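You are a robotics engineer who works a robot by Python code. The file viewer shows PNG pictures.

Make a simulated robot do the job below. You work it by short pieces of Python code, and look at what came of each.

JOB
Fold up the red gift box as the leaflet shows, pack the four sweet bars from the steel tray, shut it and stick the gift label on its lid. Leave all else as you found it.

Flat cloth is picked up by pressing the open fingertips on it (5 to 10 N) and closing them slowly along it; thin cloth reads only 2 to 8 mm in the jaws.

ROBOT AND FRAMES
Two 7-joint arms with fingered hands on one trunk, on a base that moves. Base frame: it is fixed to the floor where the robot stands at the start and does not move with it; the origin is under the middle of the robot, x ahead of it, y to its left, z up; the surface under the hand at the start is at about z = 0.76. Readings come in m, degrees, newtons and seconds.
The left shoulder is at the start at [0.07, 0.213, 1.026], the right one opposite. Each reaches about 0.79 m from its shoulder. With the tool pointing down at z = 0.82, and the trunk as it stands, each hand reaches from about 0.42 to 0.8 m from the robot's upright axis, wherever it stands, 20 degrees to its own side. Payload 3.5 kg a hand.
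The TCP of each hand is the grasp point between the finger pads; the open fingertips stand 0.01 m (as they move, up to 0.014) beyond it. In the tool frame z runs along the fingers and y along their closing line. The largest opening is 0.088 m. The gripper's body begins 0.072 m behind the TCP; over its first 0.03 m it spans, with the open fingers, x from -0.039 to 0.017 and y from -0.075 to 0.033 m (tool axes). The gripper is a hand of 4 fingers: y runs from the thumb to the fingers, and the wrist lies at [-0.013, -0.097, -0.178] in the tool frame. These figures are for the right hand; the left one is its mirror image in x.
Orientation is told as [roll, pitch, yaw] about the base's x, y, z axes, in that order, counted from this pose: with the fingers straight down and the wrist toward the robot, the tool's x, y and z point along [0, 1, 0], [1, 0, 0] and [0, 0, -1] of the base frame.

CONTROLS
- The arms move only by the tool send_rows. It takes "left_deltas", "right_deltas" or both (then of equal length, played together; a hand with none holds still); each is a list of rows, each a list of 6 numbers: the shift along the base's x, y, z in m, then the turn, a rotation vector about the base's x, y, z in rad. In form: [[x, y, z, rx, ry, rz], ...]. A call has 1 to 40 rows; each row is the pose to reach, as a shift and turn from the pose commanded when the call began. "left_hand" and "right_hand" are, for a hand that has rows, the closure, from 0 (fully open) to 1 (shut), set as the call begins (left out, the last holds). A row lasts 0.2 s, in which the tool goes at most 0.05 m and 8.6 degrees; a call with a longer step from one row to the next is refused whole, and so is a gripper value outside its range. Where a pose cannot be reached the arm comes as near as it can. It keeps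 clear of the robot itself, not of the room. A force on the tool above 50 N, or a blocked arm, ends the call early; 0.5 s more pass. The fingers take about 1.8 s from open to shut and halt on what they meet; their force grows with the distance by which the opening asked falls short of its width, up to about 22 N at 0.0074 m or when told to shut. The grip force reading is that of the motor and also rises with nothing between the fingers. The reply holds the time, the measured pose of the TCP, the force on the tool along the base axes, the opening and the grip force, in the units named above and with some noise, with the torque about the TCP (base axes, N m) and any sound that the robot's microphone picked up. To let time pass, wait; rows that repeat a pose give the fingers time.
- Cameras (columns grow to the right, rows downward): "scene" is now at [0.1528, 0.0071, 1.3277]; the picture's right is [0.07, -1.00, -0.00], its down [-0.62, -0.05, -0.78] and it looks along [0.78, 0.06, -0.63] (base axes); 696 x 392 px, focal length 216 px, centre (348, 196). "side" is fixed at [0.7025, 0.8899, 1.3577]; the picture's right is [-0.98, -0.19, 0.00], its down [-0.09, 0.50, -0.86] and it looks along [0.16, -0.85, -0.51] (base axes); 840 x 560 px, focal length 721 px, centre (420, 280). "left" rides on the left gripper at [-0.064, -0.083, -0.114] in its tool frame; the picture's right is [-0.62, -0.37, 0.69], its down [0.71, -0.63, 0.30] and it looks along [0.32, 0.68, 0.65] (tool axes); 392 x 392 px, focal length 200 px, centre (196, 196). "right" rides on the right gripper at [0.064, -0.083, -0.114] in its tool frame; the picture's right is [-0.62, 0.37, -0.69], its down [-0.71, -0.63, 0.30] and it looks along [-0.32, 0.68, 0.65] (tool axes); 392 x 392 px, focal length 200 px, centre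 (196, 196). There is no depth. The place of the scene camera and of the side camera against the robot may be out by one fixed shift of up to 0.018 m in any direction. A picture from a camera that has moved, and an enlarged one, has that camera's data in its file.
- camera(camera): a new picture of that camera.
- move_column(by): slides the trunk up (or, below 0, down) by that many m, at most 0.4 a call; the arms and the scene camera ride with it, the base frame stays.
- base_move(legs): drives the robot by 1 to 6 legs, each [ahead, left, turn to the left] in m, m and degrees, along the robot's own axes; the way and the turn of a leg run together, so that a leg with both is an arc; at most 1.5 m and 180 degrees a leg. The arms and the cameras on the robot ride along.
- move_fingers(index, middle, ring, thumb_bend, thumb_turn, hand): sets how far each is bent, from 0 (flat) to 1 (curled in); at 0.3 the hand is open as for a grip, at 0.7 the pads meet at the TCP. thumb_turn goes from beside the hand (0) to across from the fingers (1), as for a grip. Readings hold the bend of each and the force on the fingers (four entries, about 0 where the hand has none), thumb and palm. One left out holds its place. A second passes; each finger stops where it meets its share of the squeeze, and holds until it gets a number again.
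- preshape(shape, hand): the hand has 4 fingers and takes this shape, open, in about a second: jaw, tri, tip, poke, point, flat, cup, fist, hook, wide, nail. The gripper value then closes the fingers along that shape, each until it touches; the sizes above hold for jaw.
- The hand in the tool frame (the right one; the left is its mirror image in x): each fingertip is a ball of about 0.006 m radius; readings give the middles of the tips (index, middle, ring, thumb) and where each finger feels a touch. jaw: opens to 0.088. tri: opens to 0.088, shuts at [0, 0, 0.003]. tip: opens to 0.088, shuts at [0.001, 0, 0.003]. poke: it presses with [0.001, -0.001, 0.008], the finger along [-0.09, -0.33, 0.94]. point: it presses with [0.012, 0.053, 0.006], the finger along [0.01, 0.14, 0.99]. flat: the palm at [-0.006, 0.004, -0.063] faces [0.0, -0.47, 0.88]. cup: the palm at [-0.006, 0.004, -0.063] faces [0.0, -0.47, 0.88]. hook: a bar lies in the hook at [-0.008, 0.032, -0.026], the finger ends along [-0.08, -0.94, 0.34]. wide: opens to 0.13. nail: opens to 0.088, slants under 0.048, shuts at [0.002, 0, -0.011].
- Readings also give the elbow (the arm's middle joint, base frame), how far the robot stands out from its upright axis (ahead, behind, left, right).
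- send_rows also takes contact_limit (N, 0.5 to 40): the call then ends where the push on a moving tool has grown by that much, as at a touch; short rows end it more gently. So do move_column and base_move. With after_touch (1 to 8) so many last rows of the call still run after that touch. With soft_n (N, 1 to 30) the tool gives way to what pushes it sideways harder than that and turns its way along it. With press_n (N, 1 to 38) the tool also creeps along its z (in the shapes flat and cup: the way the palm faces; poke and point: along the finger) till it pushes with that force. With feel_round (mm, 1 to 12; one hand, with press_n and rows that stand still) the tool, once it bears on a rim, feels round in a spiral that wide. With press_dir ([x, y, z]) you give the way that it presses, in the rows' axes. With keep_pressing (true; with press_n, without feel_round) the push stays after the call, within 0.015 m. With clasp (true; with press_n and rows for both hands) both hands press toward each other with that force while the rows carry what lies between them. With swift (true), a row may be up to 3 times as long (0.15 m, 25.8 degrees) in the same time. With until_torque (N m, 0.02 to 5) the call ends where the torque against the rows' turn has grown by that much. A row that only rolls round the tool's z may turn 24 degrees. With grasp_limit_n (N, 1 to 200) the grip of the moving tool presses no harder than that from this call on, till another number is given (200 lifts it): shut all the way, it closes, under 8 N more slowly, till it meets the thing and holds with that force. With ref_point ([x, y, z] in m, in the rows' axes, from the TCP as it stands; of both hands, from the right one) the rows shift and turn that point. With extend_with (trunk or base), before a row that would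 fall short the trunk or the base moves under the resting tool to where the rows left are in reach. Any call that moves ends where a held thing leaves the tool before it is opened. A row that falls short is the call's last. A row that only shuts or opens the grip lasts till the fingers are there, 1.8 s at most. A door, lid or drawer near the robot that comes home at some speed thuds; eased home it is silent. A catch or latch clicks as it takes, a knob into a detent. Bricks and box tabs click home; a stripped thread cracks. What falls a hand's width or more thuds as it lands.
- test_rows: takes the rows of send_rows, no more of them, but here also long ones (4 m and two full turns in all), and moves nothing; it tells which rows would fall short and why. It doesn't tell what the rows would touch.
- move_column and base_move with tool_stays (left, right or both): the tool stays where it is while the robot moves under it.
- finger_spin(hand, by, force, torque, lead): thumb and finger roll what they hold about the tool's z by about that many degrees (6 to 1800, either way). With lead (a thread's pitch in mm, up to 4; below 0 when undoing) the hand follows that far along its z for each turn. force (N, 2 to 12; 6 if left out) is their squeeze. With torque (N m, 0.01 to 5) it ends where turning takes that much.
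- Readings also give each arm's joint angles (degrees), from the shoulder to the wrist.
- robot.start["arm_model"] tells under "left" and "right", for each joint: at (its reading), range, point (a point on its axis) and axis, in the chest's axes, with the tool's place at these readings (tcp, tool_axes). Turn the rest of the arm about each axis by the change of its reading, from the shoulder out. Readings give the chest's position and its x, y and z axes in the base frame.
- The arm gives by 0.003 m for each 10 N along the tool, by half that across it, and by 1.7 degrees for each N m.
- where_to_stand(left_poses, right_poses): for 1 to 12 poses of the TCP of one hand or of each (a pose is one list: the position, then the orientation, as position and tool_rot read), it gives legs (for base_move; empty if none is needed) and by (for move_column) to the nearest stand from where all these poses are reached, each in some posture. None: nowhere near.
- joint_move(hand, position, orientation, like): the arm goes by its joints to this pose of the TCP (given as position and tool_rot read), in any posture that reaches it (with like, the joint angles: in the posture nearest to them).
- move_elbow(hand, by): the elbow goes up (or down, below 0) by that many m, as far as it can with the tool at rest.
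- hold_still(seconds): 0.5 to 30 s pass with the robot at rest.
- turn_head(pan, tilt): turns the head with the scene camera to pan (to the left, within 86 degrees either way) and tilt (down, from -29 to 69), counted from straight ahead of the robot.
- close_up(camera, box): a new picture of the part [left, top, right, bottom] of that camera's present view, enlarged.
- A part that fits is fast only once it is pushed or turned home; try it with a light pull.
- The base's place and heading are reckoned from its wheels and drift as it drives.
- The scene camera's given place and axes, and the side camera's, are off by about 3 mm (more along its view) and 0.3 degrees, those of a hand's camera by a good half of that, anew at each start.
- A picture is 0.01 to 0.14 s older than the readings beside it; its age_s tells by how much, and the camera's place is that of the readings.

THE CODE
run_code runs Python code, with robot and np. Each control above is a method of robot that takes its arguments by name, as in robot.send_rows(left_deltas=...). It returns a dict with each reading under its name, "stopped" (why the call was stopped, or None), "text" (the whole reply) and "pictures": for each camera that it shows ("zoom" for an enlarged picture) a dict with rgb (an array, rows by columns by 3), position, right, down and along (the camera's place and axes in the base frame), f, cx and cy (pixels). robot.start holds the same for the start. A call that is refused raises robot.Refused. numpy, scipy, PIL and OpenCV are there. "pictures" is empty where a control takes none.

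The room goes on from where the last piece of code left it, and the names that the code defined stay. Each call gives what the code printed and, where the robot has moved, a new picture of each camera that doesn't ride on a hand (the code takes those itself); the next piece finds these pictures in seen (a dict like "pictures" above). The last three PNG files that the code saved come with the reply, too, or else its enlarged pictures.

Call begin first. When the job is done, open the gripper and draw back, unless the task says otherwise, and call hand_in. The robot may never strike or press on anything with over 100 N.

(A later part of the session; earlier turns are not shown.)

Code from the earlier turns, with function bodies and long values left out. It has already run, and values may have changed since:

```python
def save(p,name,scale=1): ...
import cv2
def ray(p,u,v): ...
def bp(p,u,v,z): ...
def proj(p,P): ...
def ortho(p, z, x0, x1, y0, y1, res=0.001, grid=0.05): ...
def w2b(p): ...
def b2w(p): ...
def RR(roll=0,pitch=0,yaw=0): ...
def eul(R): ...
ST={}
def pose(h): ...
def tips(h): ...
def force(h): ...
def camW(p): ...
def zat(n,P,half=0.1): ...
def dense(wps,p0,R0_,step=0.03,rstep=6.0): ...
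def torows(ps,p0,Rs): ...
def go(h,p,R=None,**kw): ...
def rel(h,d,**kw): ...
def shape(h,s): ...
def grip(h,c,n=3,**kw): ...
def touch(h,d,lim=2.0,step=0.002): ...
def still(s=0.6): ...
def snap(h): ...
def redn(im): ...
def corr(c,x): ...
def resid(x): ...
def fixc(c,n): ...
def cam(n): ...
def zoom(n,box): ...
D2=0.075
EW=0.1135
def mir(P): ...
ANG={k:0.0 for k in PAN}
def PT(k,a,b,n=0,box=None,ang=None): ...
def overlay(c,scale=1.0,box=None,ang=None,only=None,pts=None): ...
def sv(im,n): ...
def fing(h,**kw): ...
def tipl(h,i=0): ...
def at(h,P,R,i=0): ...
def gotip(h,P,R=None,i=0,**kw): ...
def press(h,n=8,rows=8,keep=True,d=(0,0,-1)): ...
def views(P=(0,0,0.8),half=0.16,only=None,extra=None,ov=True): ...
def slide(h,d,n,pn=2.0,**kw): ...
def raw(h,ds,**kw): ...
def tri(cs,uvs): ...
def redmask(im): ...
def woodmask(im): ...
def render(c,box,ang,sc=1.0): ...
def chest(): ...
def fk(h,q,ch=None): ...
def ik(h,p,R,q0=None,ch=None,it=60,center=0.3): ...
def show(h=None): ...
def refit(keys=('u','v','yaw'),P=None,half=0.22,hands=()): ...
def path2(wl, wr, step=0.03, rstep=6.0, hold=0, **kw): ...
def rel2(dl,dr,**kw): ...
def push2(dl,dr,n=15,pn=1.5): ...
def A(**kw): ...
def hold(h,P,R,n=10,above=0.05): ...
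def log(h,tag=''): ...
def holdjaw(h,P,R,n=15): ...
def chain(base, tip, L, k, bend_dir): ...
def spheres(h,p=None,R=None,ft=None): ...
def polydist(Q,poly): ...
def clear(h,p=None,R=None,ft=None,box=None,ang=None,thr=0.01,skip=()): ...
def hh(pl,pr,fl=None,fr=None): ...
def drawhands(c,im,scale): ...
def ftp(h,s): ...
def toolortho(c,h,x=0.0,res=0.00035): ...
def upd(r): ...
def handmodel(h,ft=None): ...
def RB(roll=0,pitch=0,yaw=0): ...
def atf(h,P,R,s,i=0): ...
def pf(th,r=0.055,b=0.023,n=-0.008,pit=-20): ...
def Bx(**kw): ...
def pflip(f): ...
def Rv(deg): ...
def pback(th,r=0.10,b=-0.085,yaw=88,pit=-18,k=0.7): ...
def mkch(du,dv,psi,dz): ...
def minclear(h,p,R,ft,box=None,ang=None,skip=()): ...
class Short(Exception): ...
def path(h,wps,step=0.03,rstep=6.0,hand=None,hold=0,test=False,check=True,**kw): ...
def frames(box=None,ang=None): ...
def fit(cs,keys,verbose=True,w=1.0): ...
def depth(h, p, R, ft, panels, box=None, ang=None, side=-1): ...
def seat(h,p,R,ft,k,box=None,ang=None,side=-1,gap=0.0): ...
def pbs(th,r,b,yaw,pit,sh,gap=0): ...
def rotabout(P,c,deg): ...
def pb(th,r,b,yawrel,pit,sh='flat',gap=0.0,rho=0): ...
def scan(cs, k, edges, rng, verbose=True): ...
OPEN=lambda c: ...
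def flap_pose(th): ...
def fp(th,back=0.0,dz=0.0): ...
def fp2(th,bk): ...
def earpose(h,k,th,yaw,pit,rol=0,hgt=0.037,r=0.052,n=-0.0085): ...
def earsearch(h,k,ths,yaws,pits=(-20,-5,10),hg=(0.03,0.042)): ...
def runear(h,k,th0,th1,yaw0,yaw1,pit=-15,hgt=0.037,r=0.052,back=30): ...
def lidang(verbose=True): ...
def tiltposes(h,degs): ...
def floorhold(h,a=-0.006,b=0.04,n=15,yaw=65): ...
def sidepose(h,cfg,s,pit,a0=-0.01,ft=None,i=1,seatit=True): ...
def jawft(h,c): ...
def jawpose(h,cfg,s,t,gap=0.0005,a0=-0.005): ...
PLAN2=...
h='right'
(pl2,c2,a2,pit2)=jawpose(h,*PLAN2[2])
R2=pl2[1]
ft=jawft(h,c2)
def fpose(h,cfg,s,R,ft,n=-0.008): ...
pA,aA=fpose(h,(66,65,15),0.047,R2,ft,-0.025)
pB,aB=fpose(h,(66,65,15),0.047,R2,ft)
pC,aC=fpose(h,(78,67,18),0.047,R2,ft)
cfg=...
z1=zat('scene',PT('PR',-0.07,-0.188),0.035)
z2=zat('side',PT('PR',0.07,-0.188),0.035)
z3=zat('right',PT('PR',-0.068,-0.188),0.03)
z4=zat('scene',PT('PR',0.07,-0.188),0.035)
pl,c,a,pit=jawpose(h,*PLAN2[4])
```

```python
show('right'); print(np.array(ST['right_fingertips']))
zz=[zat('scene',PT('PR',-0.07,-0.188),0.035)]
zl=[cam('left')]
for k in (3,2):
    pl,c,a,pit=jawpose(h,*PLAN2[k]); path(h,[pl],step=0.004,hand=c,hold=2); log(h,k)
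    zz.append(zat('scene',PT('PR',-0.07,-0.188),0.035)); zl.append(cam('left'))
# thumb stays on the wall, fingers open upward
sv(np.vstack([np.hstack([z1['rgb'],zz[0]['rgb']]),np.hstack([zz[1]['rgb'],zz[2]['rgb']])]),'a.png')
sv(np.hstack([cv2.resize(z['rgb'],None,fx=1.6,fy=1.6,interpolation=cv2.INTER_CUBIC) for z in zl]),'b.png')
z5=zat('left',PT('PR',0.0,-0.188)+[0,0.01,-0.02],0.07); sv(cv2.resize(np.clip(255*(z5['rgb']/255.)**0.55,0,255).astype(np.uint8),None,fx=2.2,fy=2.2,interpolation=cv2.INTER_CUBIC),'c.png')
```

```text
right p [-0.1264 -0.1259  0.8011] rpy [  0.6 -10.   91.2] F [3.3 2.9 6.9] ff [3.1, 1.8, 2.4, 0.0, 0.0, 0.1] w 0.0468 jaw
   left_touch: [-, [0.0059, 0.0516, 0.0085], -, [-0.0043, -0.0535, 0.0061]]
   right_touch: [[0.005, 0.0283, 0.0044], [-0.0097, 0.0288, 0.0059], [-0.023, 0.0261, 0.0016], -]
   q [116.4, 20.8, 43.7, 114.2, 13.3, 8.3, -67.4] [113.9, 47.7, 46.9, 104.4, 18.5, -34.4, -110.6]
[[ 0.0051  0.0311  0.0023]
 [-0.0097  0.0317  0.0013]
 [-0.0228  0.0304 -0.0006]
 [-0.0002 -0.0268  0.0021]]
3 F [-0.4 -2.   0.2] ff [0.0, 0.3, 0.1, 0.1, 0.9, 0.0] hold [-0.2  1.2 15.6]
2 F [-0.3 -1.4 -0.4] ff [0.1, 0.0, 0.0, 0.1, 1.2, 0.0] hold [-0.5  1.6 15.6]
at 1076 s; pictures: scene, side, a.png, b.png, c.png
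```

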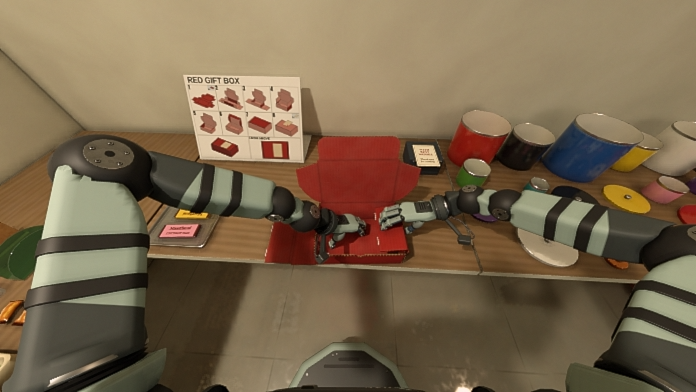

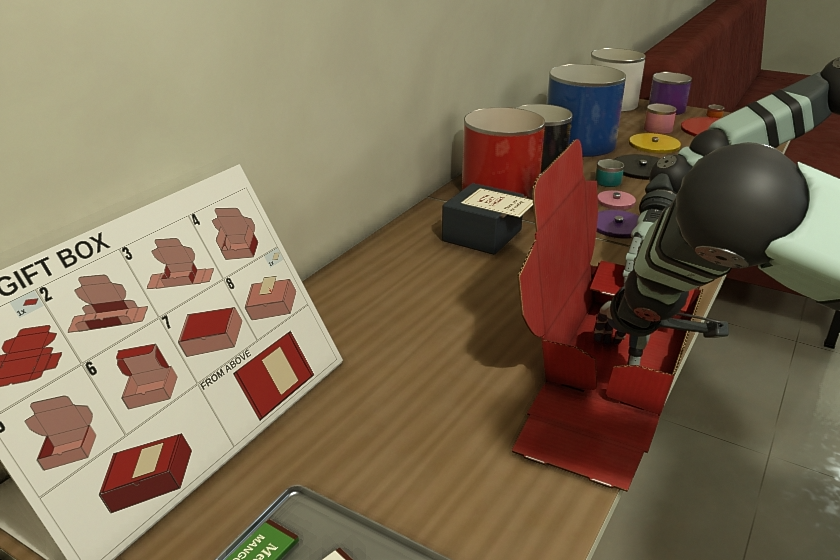

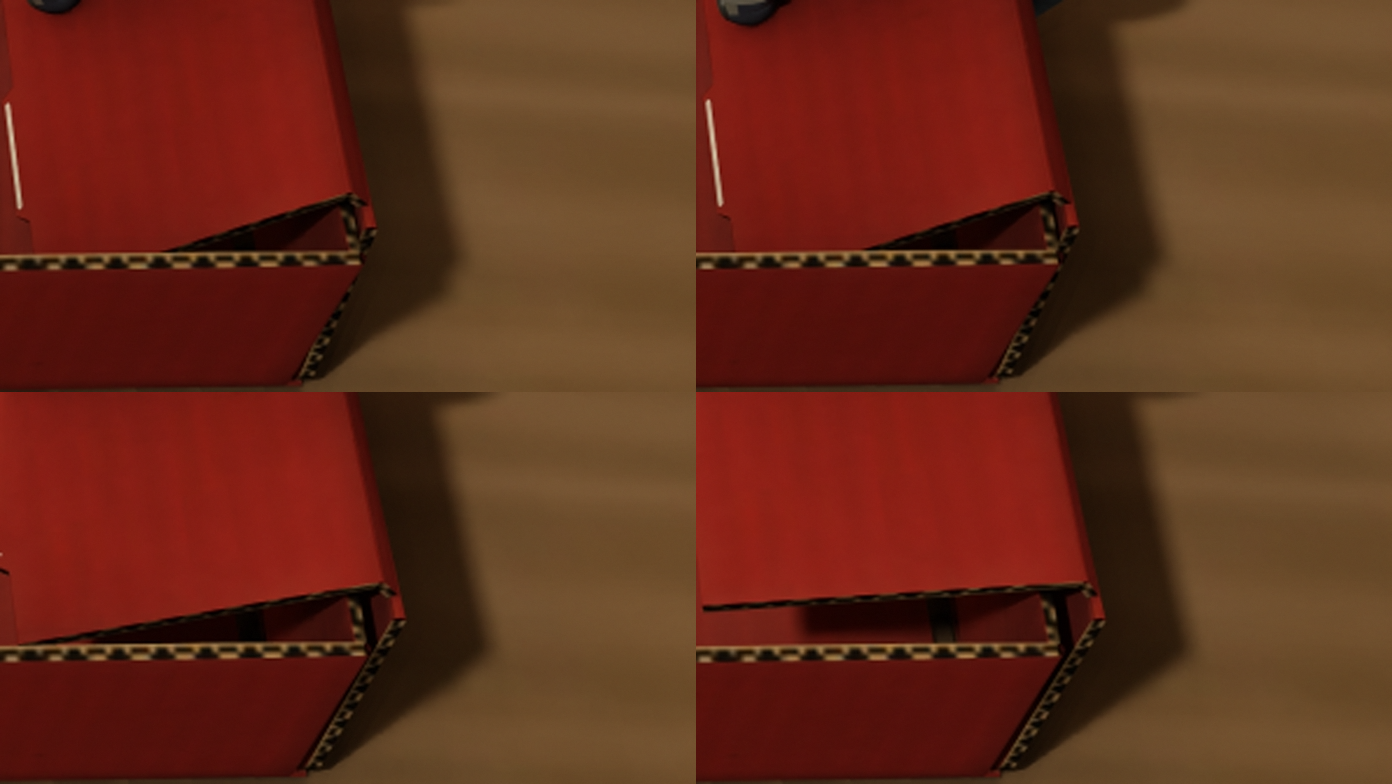

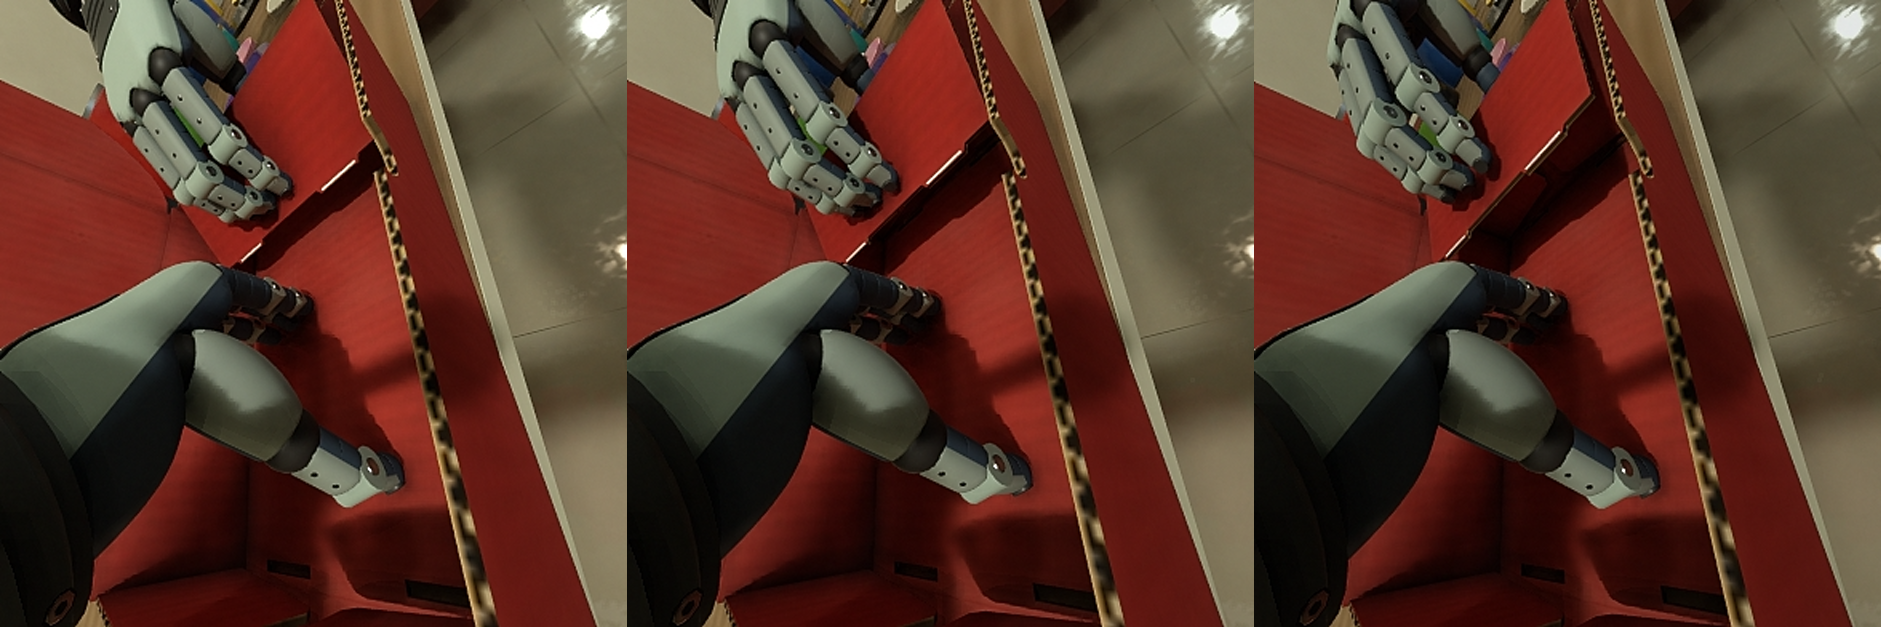

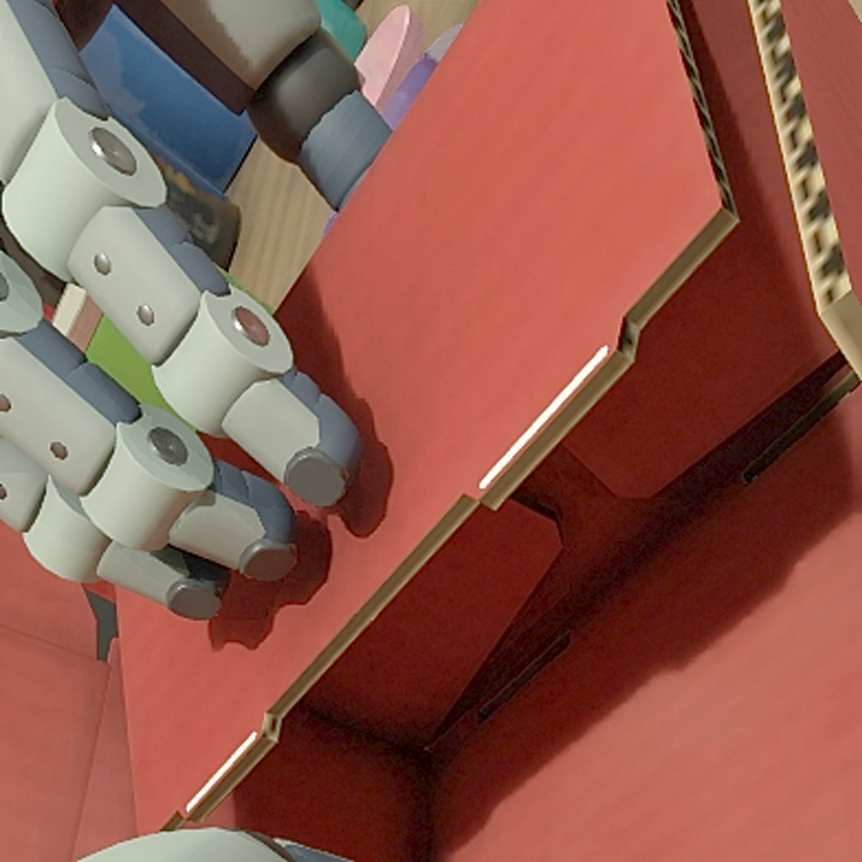

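```python
h='right'
path(h,[pC,pB,pA,(pA[0]+[0,-0.035,0.02],R2)],step=0.006)
rel('left',[0,0,0.02],step=0.005); rel('left',[0,0,0.085])
Re=RB(0,-18,-90)
pl=atf('left',PT('floor',0.0,0.092,0.10),Re,'flat',1)
go('left',*pl); shape('left','flat'); still(1.2)
ANG.update(SR=66,PR=45,IR=55,F=85.5,B=81)
cs=refit(['u','v','yaw','B','SR','IR'],hands=())
print(tips('left').round(3),[PT(k,f*(D2+0.0555),EW+0.057,-0.001).round(3) for k,f in(('eFL',-1),('eBL',1))])
views(np.array([-0.12,0.0,0.81]),0.17,extra=['left','right'])
```

```text
fit {'u': -0.1224, 'v': -0.0244, 'yaw': 1.2, 'B': 81.4, 'SR': 66.8, 'IR': 57.2} 7392
[[-0.137  0.08   0.863]
 [-0.119  0.068  0.865]
 [-0.1    0.078  0.867]
 [-0.162  0.115  0.874]] [array([-0.148,  0.094,  0.823]), array([-0.098,  0.095,  0.826])]
at 1090 s; pictures: scene, side, a.png, b.png, c.png
```

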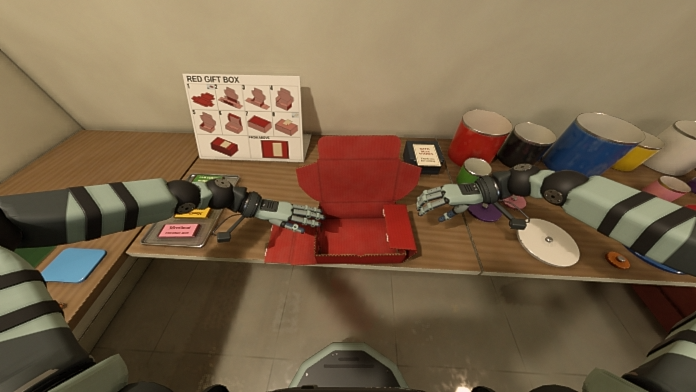

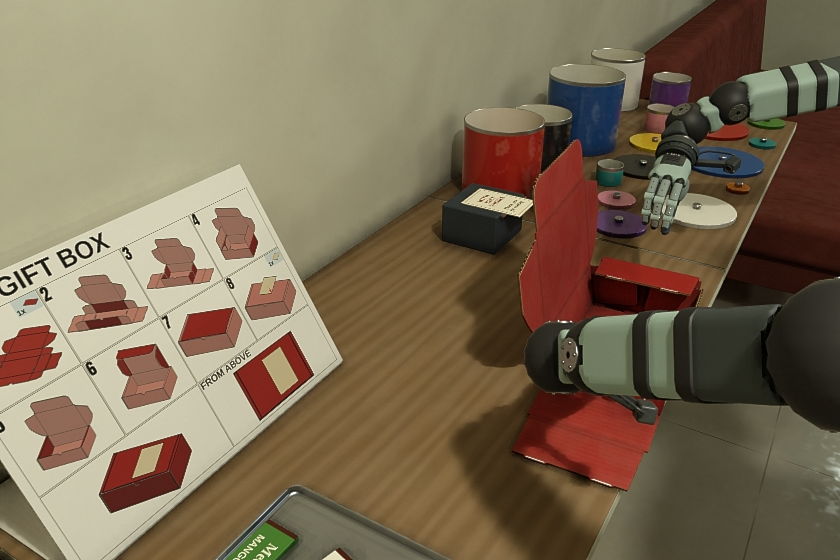

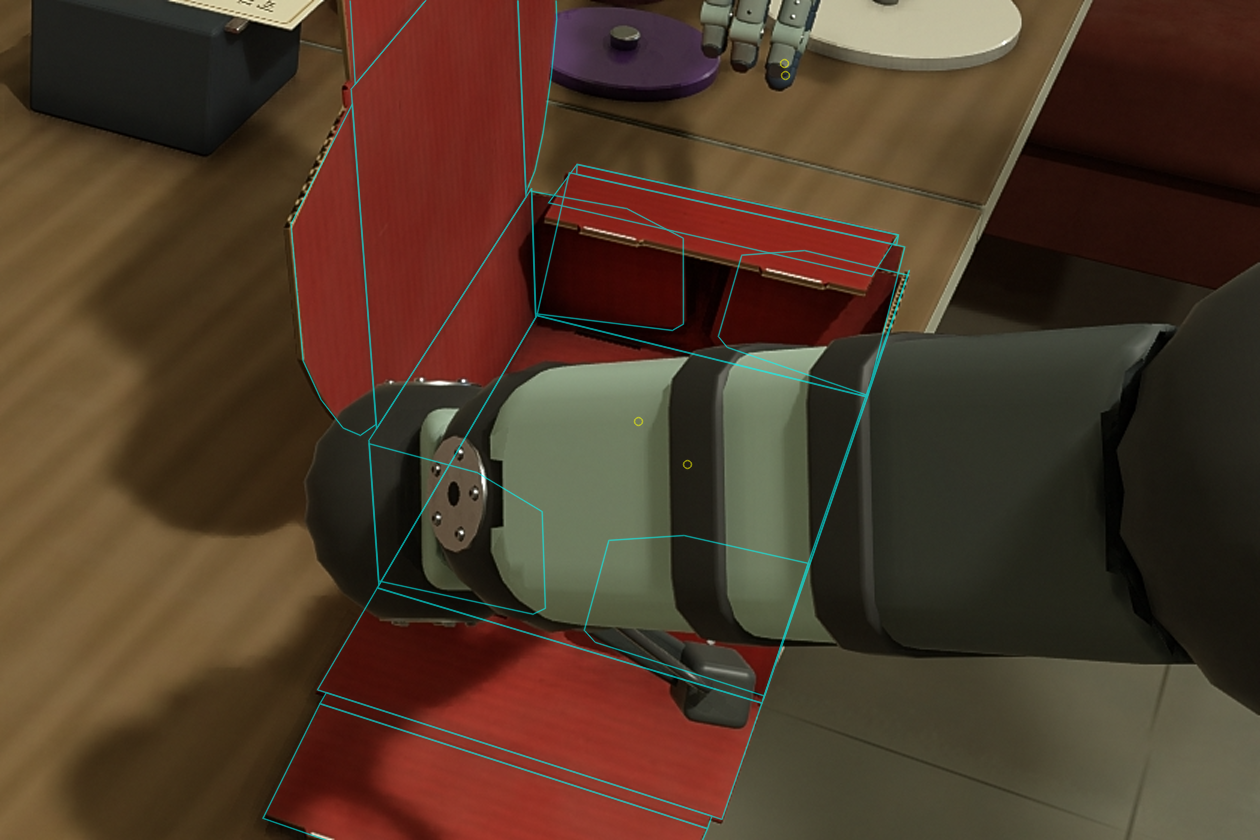

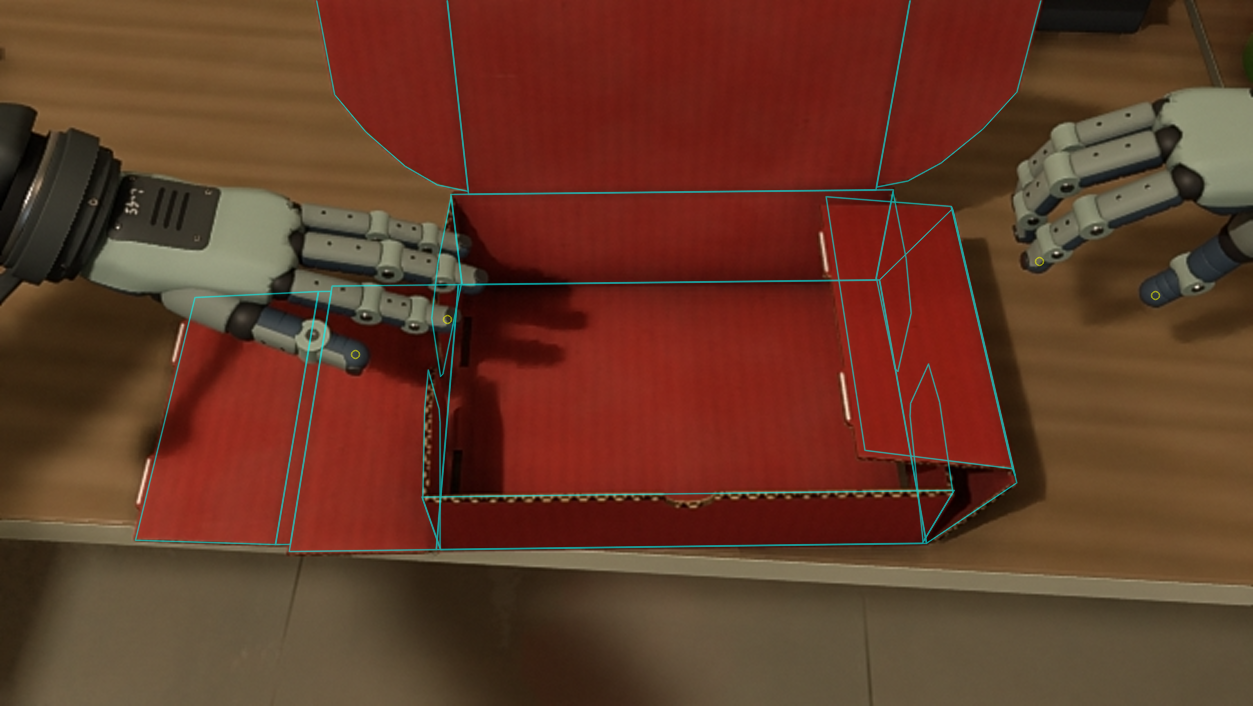

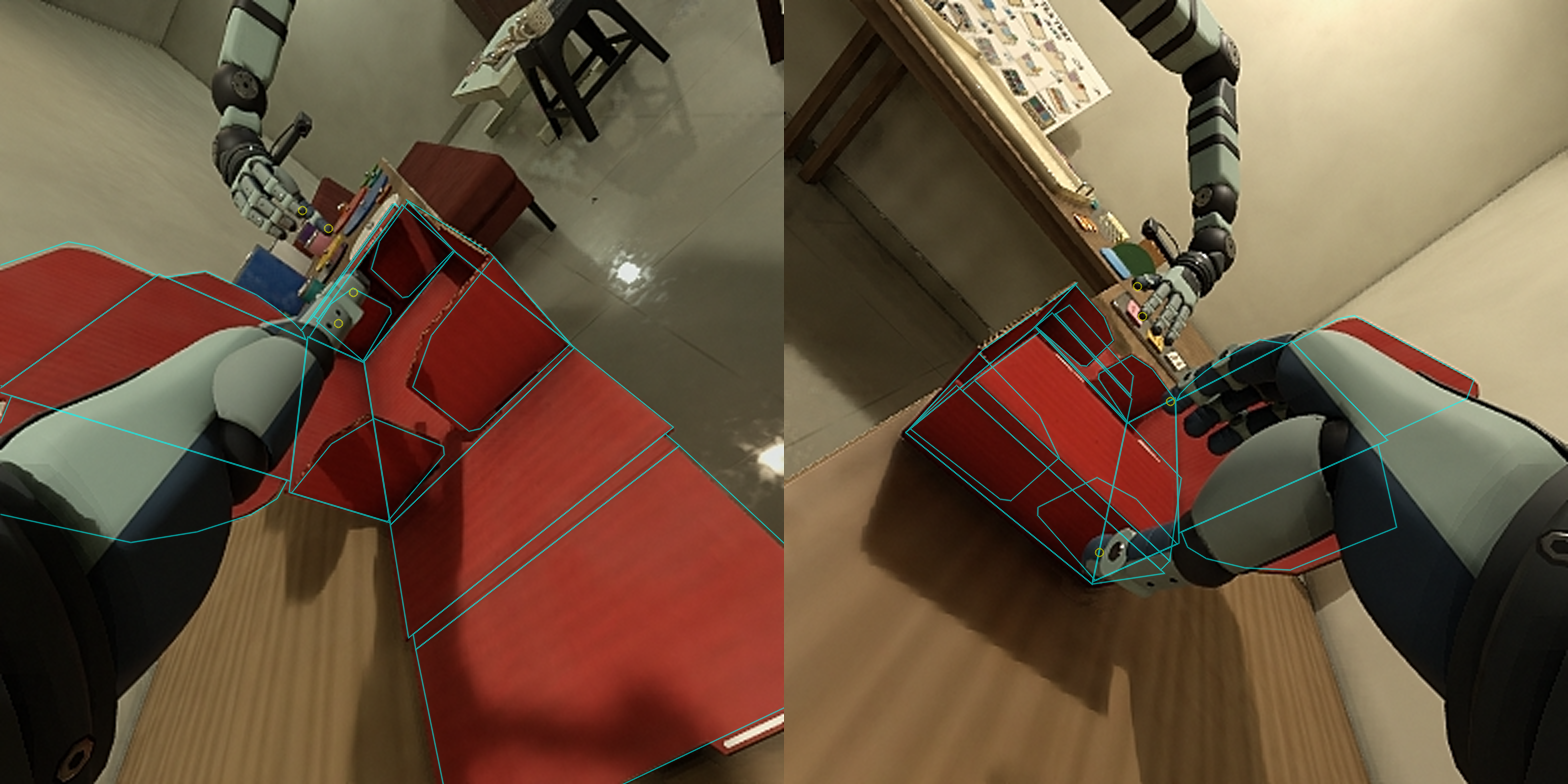

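```python
Re=RB(0,-17,-90)
go('left',*at('left',PT('floor',0.001,0.091,0.078),Re,1),step=0.008)
touch('left',[0,0,-0.03],2.5,0.001); show('left')
press('left',9,10); show('left'); print(tips('left').round(3))
ANG.update(F=89,B=88)
cs=refit(['B','lid'])
views(np.array([-0.12,0.0,0.81]),0.17,extra=['left','right'])
```

```text
stopped: stopped in row 28 (left hand): the force on the tool changed by as much as was asked; the 
left p [-0.1383  0.146   0.7768] rpy [  0.2 -17.4 -88.9] F [ 0.2 -0.4  3.2] ff [1.1, 0.0, 1.5, 0.0, 0.1, 0.0] w 0.0806 flat
STOPPED stopped in row 28 (left hand): the force on the tool changed by as much as was asked; the commanded pose now lies on the row's line, as far along as the tool got
   left_touch: [[-0.0116, 0.068, -0.0274], -, [0.0277, 0.0661, -0.0276], -]
   q [115.9, 50.3, 32.0, 105.9, -0.3, -35.2, -110.4] [118.9, 65.0, 47.7, 97.3, 14.3, -59.5, -113.0]
left p [-0.1374  0.1434  0.7731] rpy [  0.3 -18.3 -88.8] F [2.2 0.2 7. ] ff [6.9, 0.0, 2.5, 0.1, 0.0, 0.1] w 0.0 flat
   left_touch: [[-0.0117, 0.0622, -0.0301], -, [0.0282, 0.0629, -0.0325], -]
   q [114.4, 50.3, 32.2, 105.0, -1.6, -35.4, -110.6] [118.8, 65.0, 47.8, 97.3, 14.3, -59.5, -113.0]
[[-0.146  0.072  0.817]
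 [-0.127  0.064  0.816]
 [-0.109  0.073  0.819]
 [-0.17   0.11   0.825]]
fit {'B': 86.8, 'lid': -1.4} 8603
at 1101 s; pictures: scene, side, a.png, b.png, c.png
```

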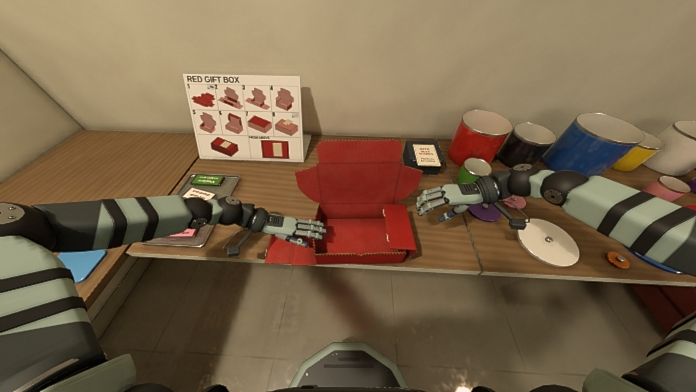

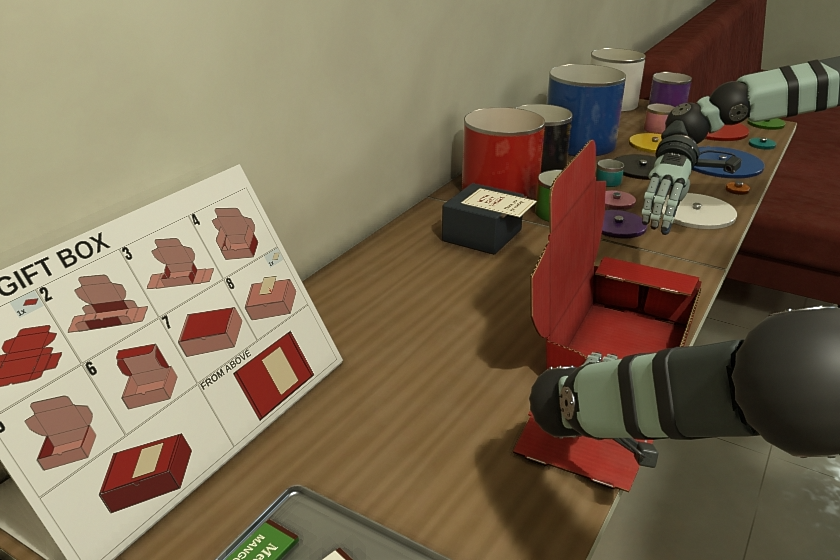

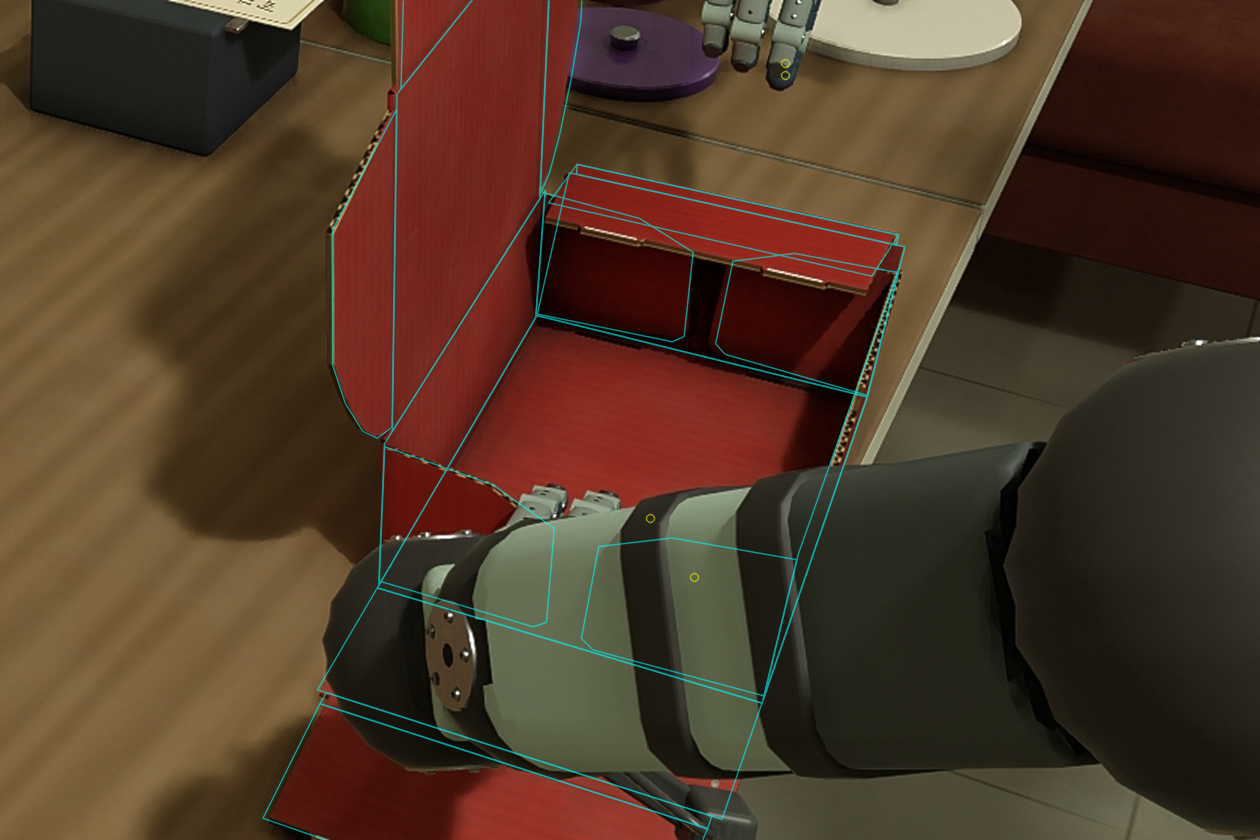

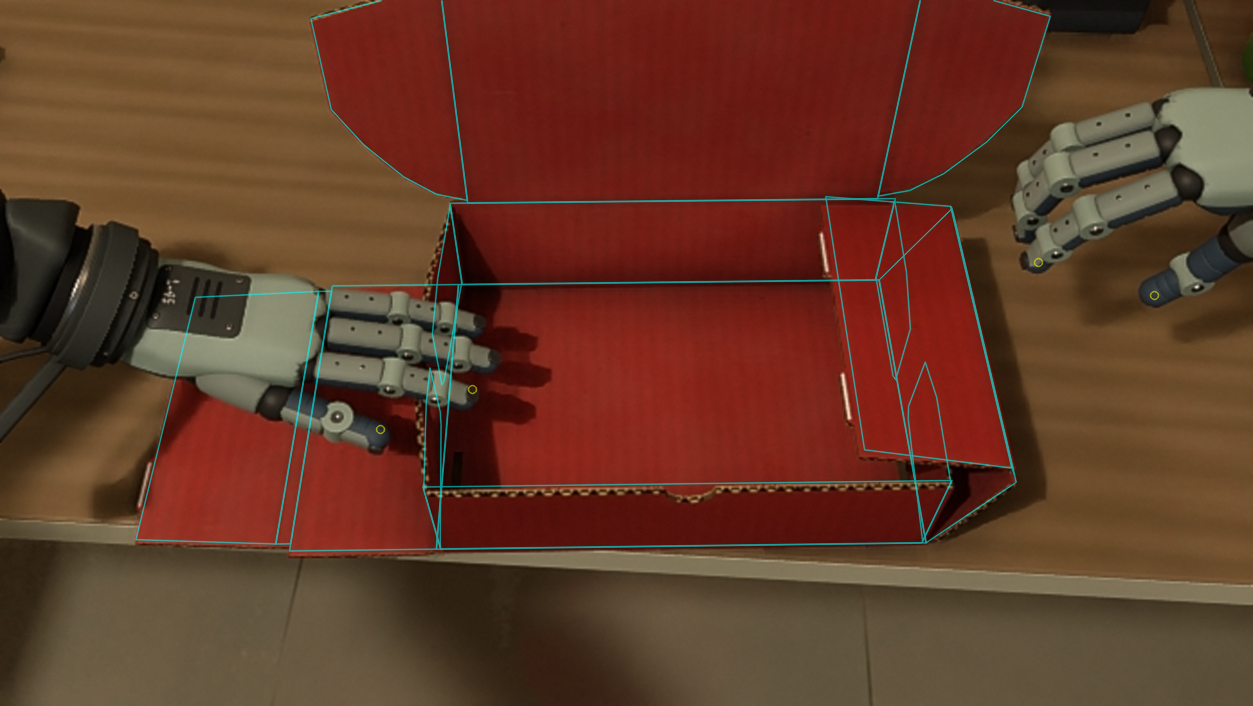

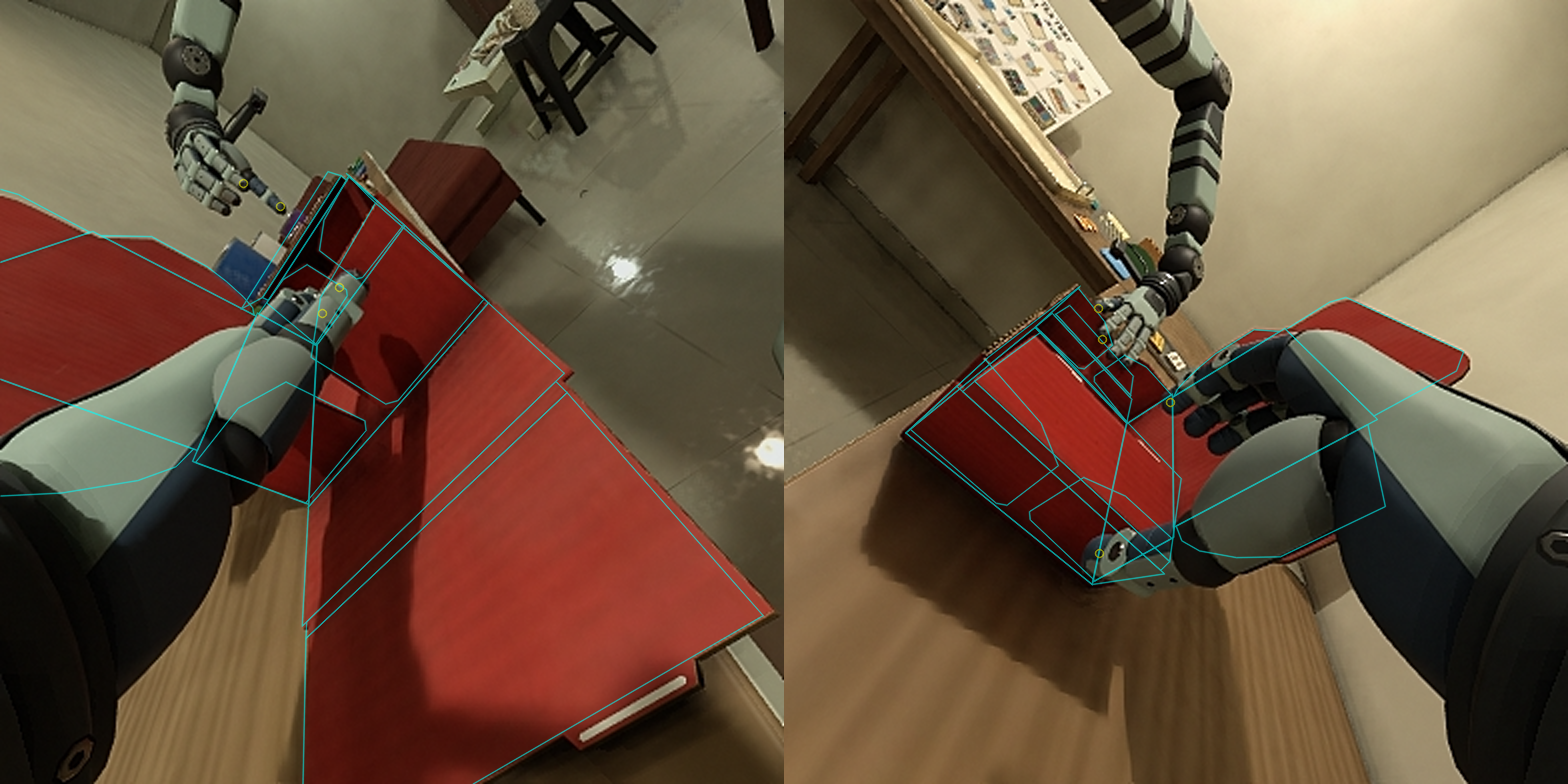

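```python
h='right'; ANG.update(SR=66.5,PR=55,IR=54)
pl3,c3,a3,pit3=jawpose(h,(89,55,56),0.047,0.040); R3=pl3[1]; ft=jawft(h,c3); print(c3,pit3)
qA,aA=fpose(h,(66.5,55,54),0.047,R3,ft,-0.022); qB,aB=fpose(h,(66.5,55,54),0.047,R3,ft); qC,aC=fpose(h,(78,55,55),0.047,R3,ft)
print(clear(h,*qA,ft,None,aA,thr=0.02),clear(h,*qB,ft,None,aB,thr=0.02),clear(h,*qC,ft,None,aC,thr=0.02))
path(h,[(qA[0]+[0,-0.02,0.01],R3),qA],step=0.012,hand=c3)
path(h,[qB,qC,pl3],step=0.004,hold=2); log(h,'3')
for cfg,s,t in [((90,60,60),0.047,0.038),((90,64,64),0.047,0.037),((90,68,68),0.046,0.035),((90,72,72),0.045,0.034)]:
    pl,c,a,pit=jawpose(h,cfg,s,t)
    path(h,[pl],step=0.003,rstep=3,hand=c,hold=2); log(h,cfg)
    if sum(ST[h+'_finger forces'][:3])>7: break
ANG.update(SR=cfg[0],PR=cfg[1],IR=cfg[2])
z1=zat('scene',PT('PR',-0.07,-0.188),0.035); z3=zat('right',PT('PR',-0.068,-0.188),0.03)
views(np.array([-0.12,-0.10,0.81]),0.12)
sv(np.hstack([z1['rgb'],z3['rgb']]),'c.png')
```

```text
0.3958003001690722 -22.00187398138493
{'SR': ('t3', 7), 'PR': ('t3', 7), 'IR': ('t3', 9)} {'SR': ('t3', 5), 'PR': ('t3', 5), 'IR': ('m3', 0)} {'eFR': ('t3', 14), 'SR': ('t3', 4), 'PR': ('t3', 11), 'IR': ('m3', 0)}
3 F [ 0.1 -2.9  1.1] ff [0.2, 0.0, 0.0, 0.1, 2.6, 0.0] hold [0.1 1.  8.5]
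(90, 60, 60) F [ 1.1 -1.   0.5] ff [0.4, 0.1, 0.5, 0.1, 2.6, 0.0] hold [1.1 0.1 6.4]
(90, 64, 64) F [-0.4 -0.1  2.4] ff [0.1, 0.1, 1.0, 0.0, 0.7, 0.0] hold [1.3 0.2 8.6]
(90, 68, 68) F [-0.1 -3.   2.5] ff [0.4, 0.0, 0.3, 0.0, 2.1, 0.0] hold [0.9 2.2 6.9]
(90, 72, 72) F [ 0.2 -1.2  1.4] ff [0.5, 0.1, 0.4, 0.1, 0.9, 0.0] hold [-0.5  1.4  6.8]
at 1113 s; pictures: scene, side, a.png, b.png, c.png
```

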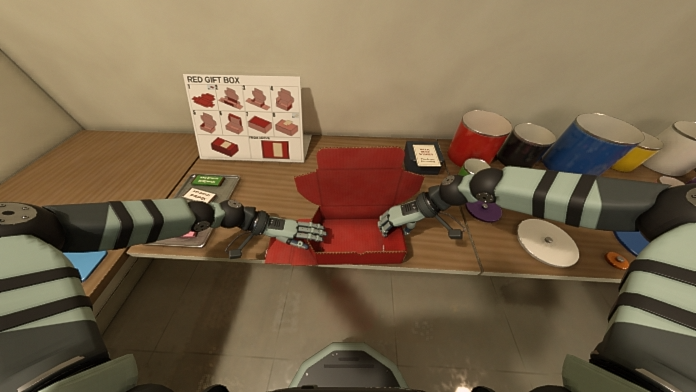

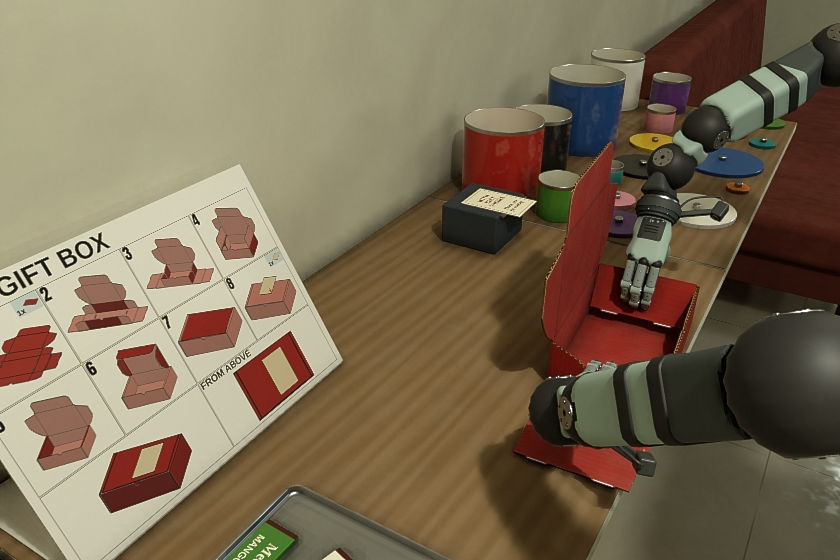

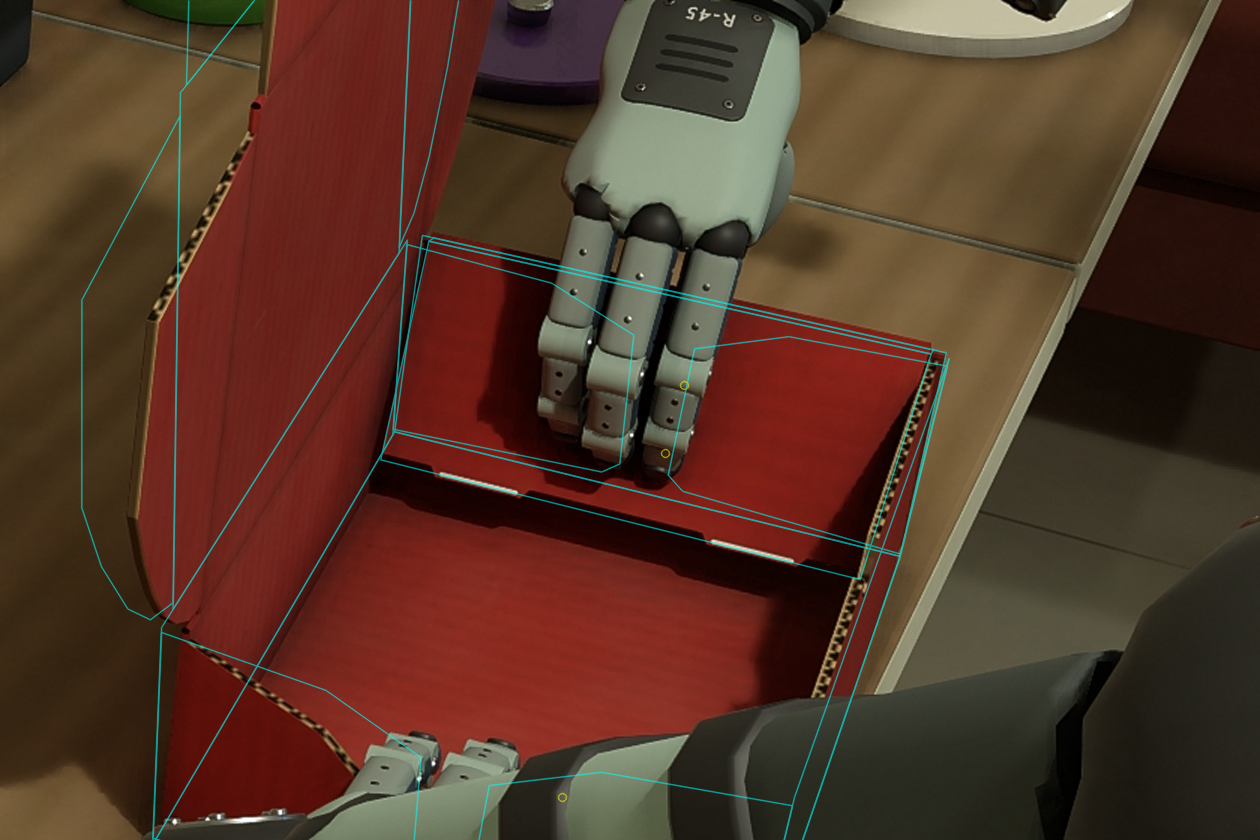

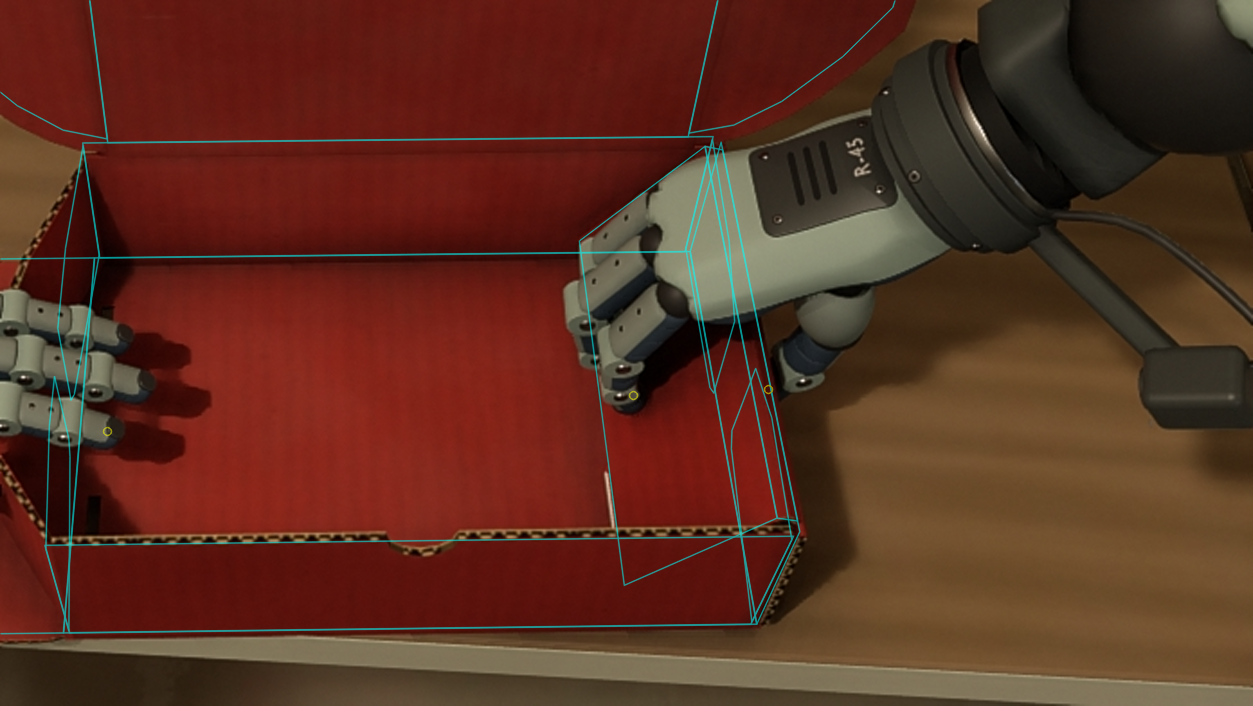

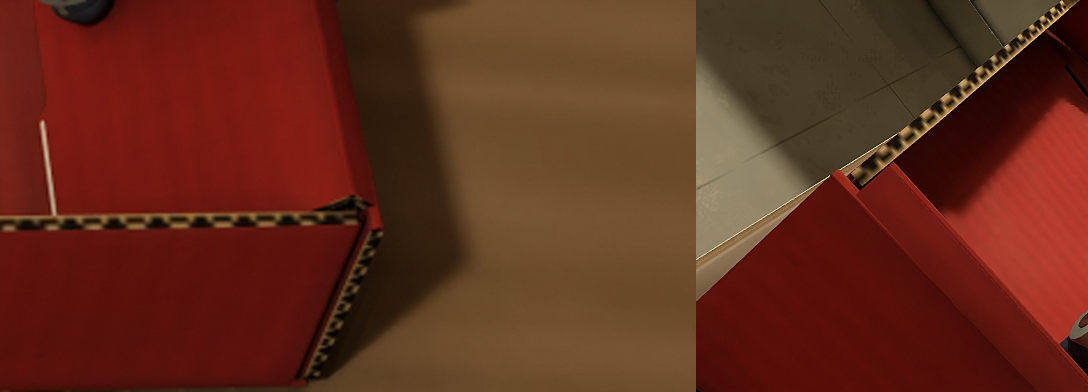

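```python
for cfg,s,t in [((90,76,76),0.044,0.032),((90,80,80),0.043,0.030),((90,84,84),0.042,0.028),((90,87,87),0.042,0.027),((90,90,90),0.042,0.027)]:
    pl,c,a,pit=jawpose(h,cfg,s,t)
    r=path(h,[pl],step=0.003,rstep=3,hand=c,hold=2); log(h,cfg); print(ST[h+'_opening'] if h+'_opening' in ST else '',pose(h)[0].round(4))
    if sum(ST[h+'_finger forces'][:3])>9: break
ANG.update(SR=cfg[0],PR=cfg[1],IR=cfg[2],F=90,B=91)
print(r['text'][-700:])
views(np.array([-0.12,-0.10,0.81]),0.12)
```

```text
(90, 76, 76) F [-0.2 -1.6  0.9] ff [0.9, 0.1, 0.0, 0.0, 2.1, 0.1] hold [0.9 3.4 8.1]
 [-0.1258 -0.127   0.8011]
(90, 80, 80) F [ 0.6 -1.   1.7] ff [0.9, 0.2, 0.0, 0.0, 1.4, 0.0] hold [-0.   2.1  8.5]
 [-0.1253 -0.1295  0.7963]
(90, 84, 84) F [-0.6 -0.5  1.9] ff [1.1, 0.4, 0.0, 0.0, 2.1, 0.1] hold [-0.9  1.7  7.1]
 [-0.1253 -0.1337  0.7945]
(90, 87, 87) F [-1.2 -1.5  1.3] ff [1.6, 0.6, 0.0, 0.0, 3.8, 0.0] hold [-0.6  3.4 10. ]
 [-0.127  -0.1366  0.7921]
(90, 90, 90) F [-0.6 -1.7  0.7] ff [2.5, 1.3, 0.3, 0.0, 5.4, 0.1] hold [-0.6  1.7  8.3]
 [-0.1237 -0.1371  0.7934]
.3, 0.0, 5.4, 0.1]
right_fingertips: [[0.0055, 0.0086, 0.0026], [-0.0092, 0.0106, 0.0022], [-0.0229, 0.0098, -0.0021], [-0.0002, -0.01, 0.0016]]
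right_touch: [[0.0049, 0.0056, 0.0031], [-0.009, 0.0051, 0.0023], -, [0.0008, -0.0052, 0.0018]]
right_joint angles: [118.6, 42.3, 43.7, 105.2, 23.8, -30.0, -108.9]
right_elbow: [0.3018, -0.283, 1.1286]
right joints allow a turn about the tool's z of: [300.0, -110.0]
trunk travel left (down, up): [-0.601, 0.239]
robot x, y, heading: [0.1478, 0.1821, -17.5]
stands out: [0.513, 0.265, 0.505, 0.475]
chest position: [0.1534, 0.1809, 1.0399]
chest axes: [[0.9542, -0.2992, -0.0022], [0.2992, 0.9542, 0.0], [0.0021, -0.0006, 1.0]]
head pan, tilt: [0.1, 50.0]
at 1121 s; pictures: scene, side, a.png, b.png
```

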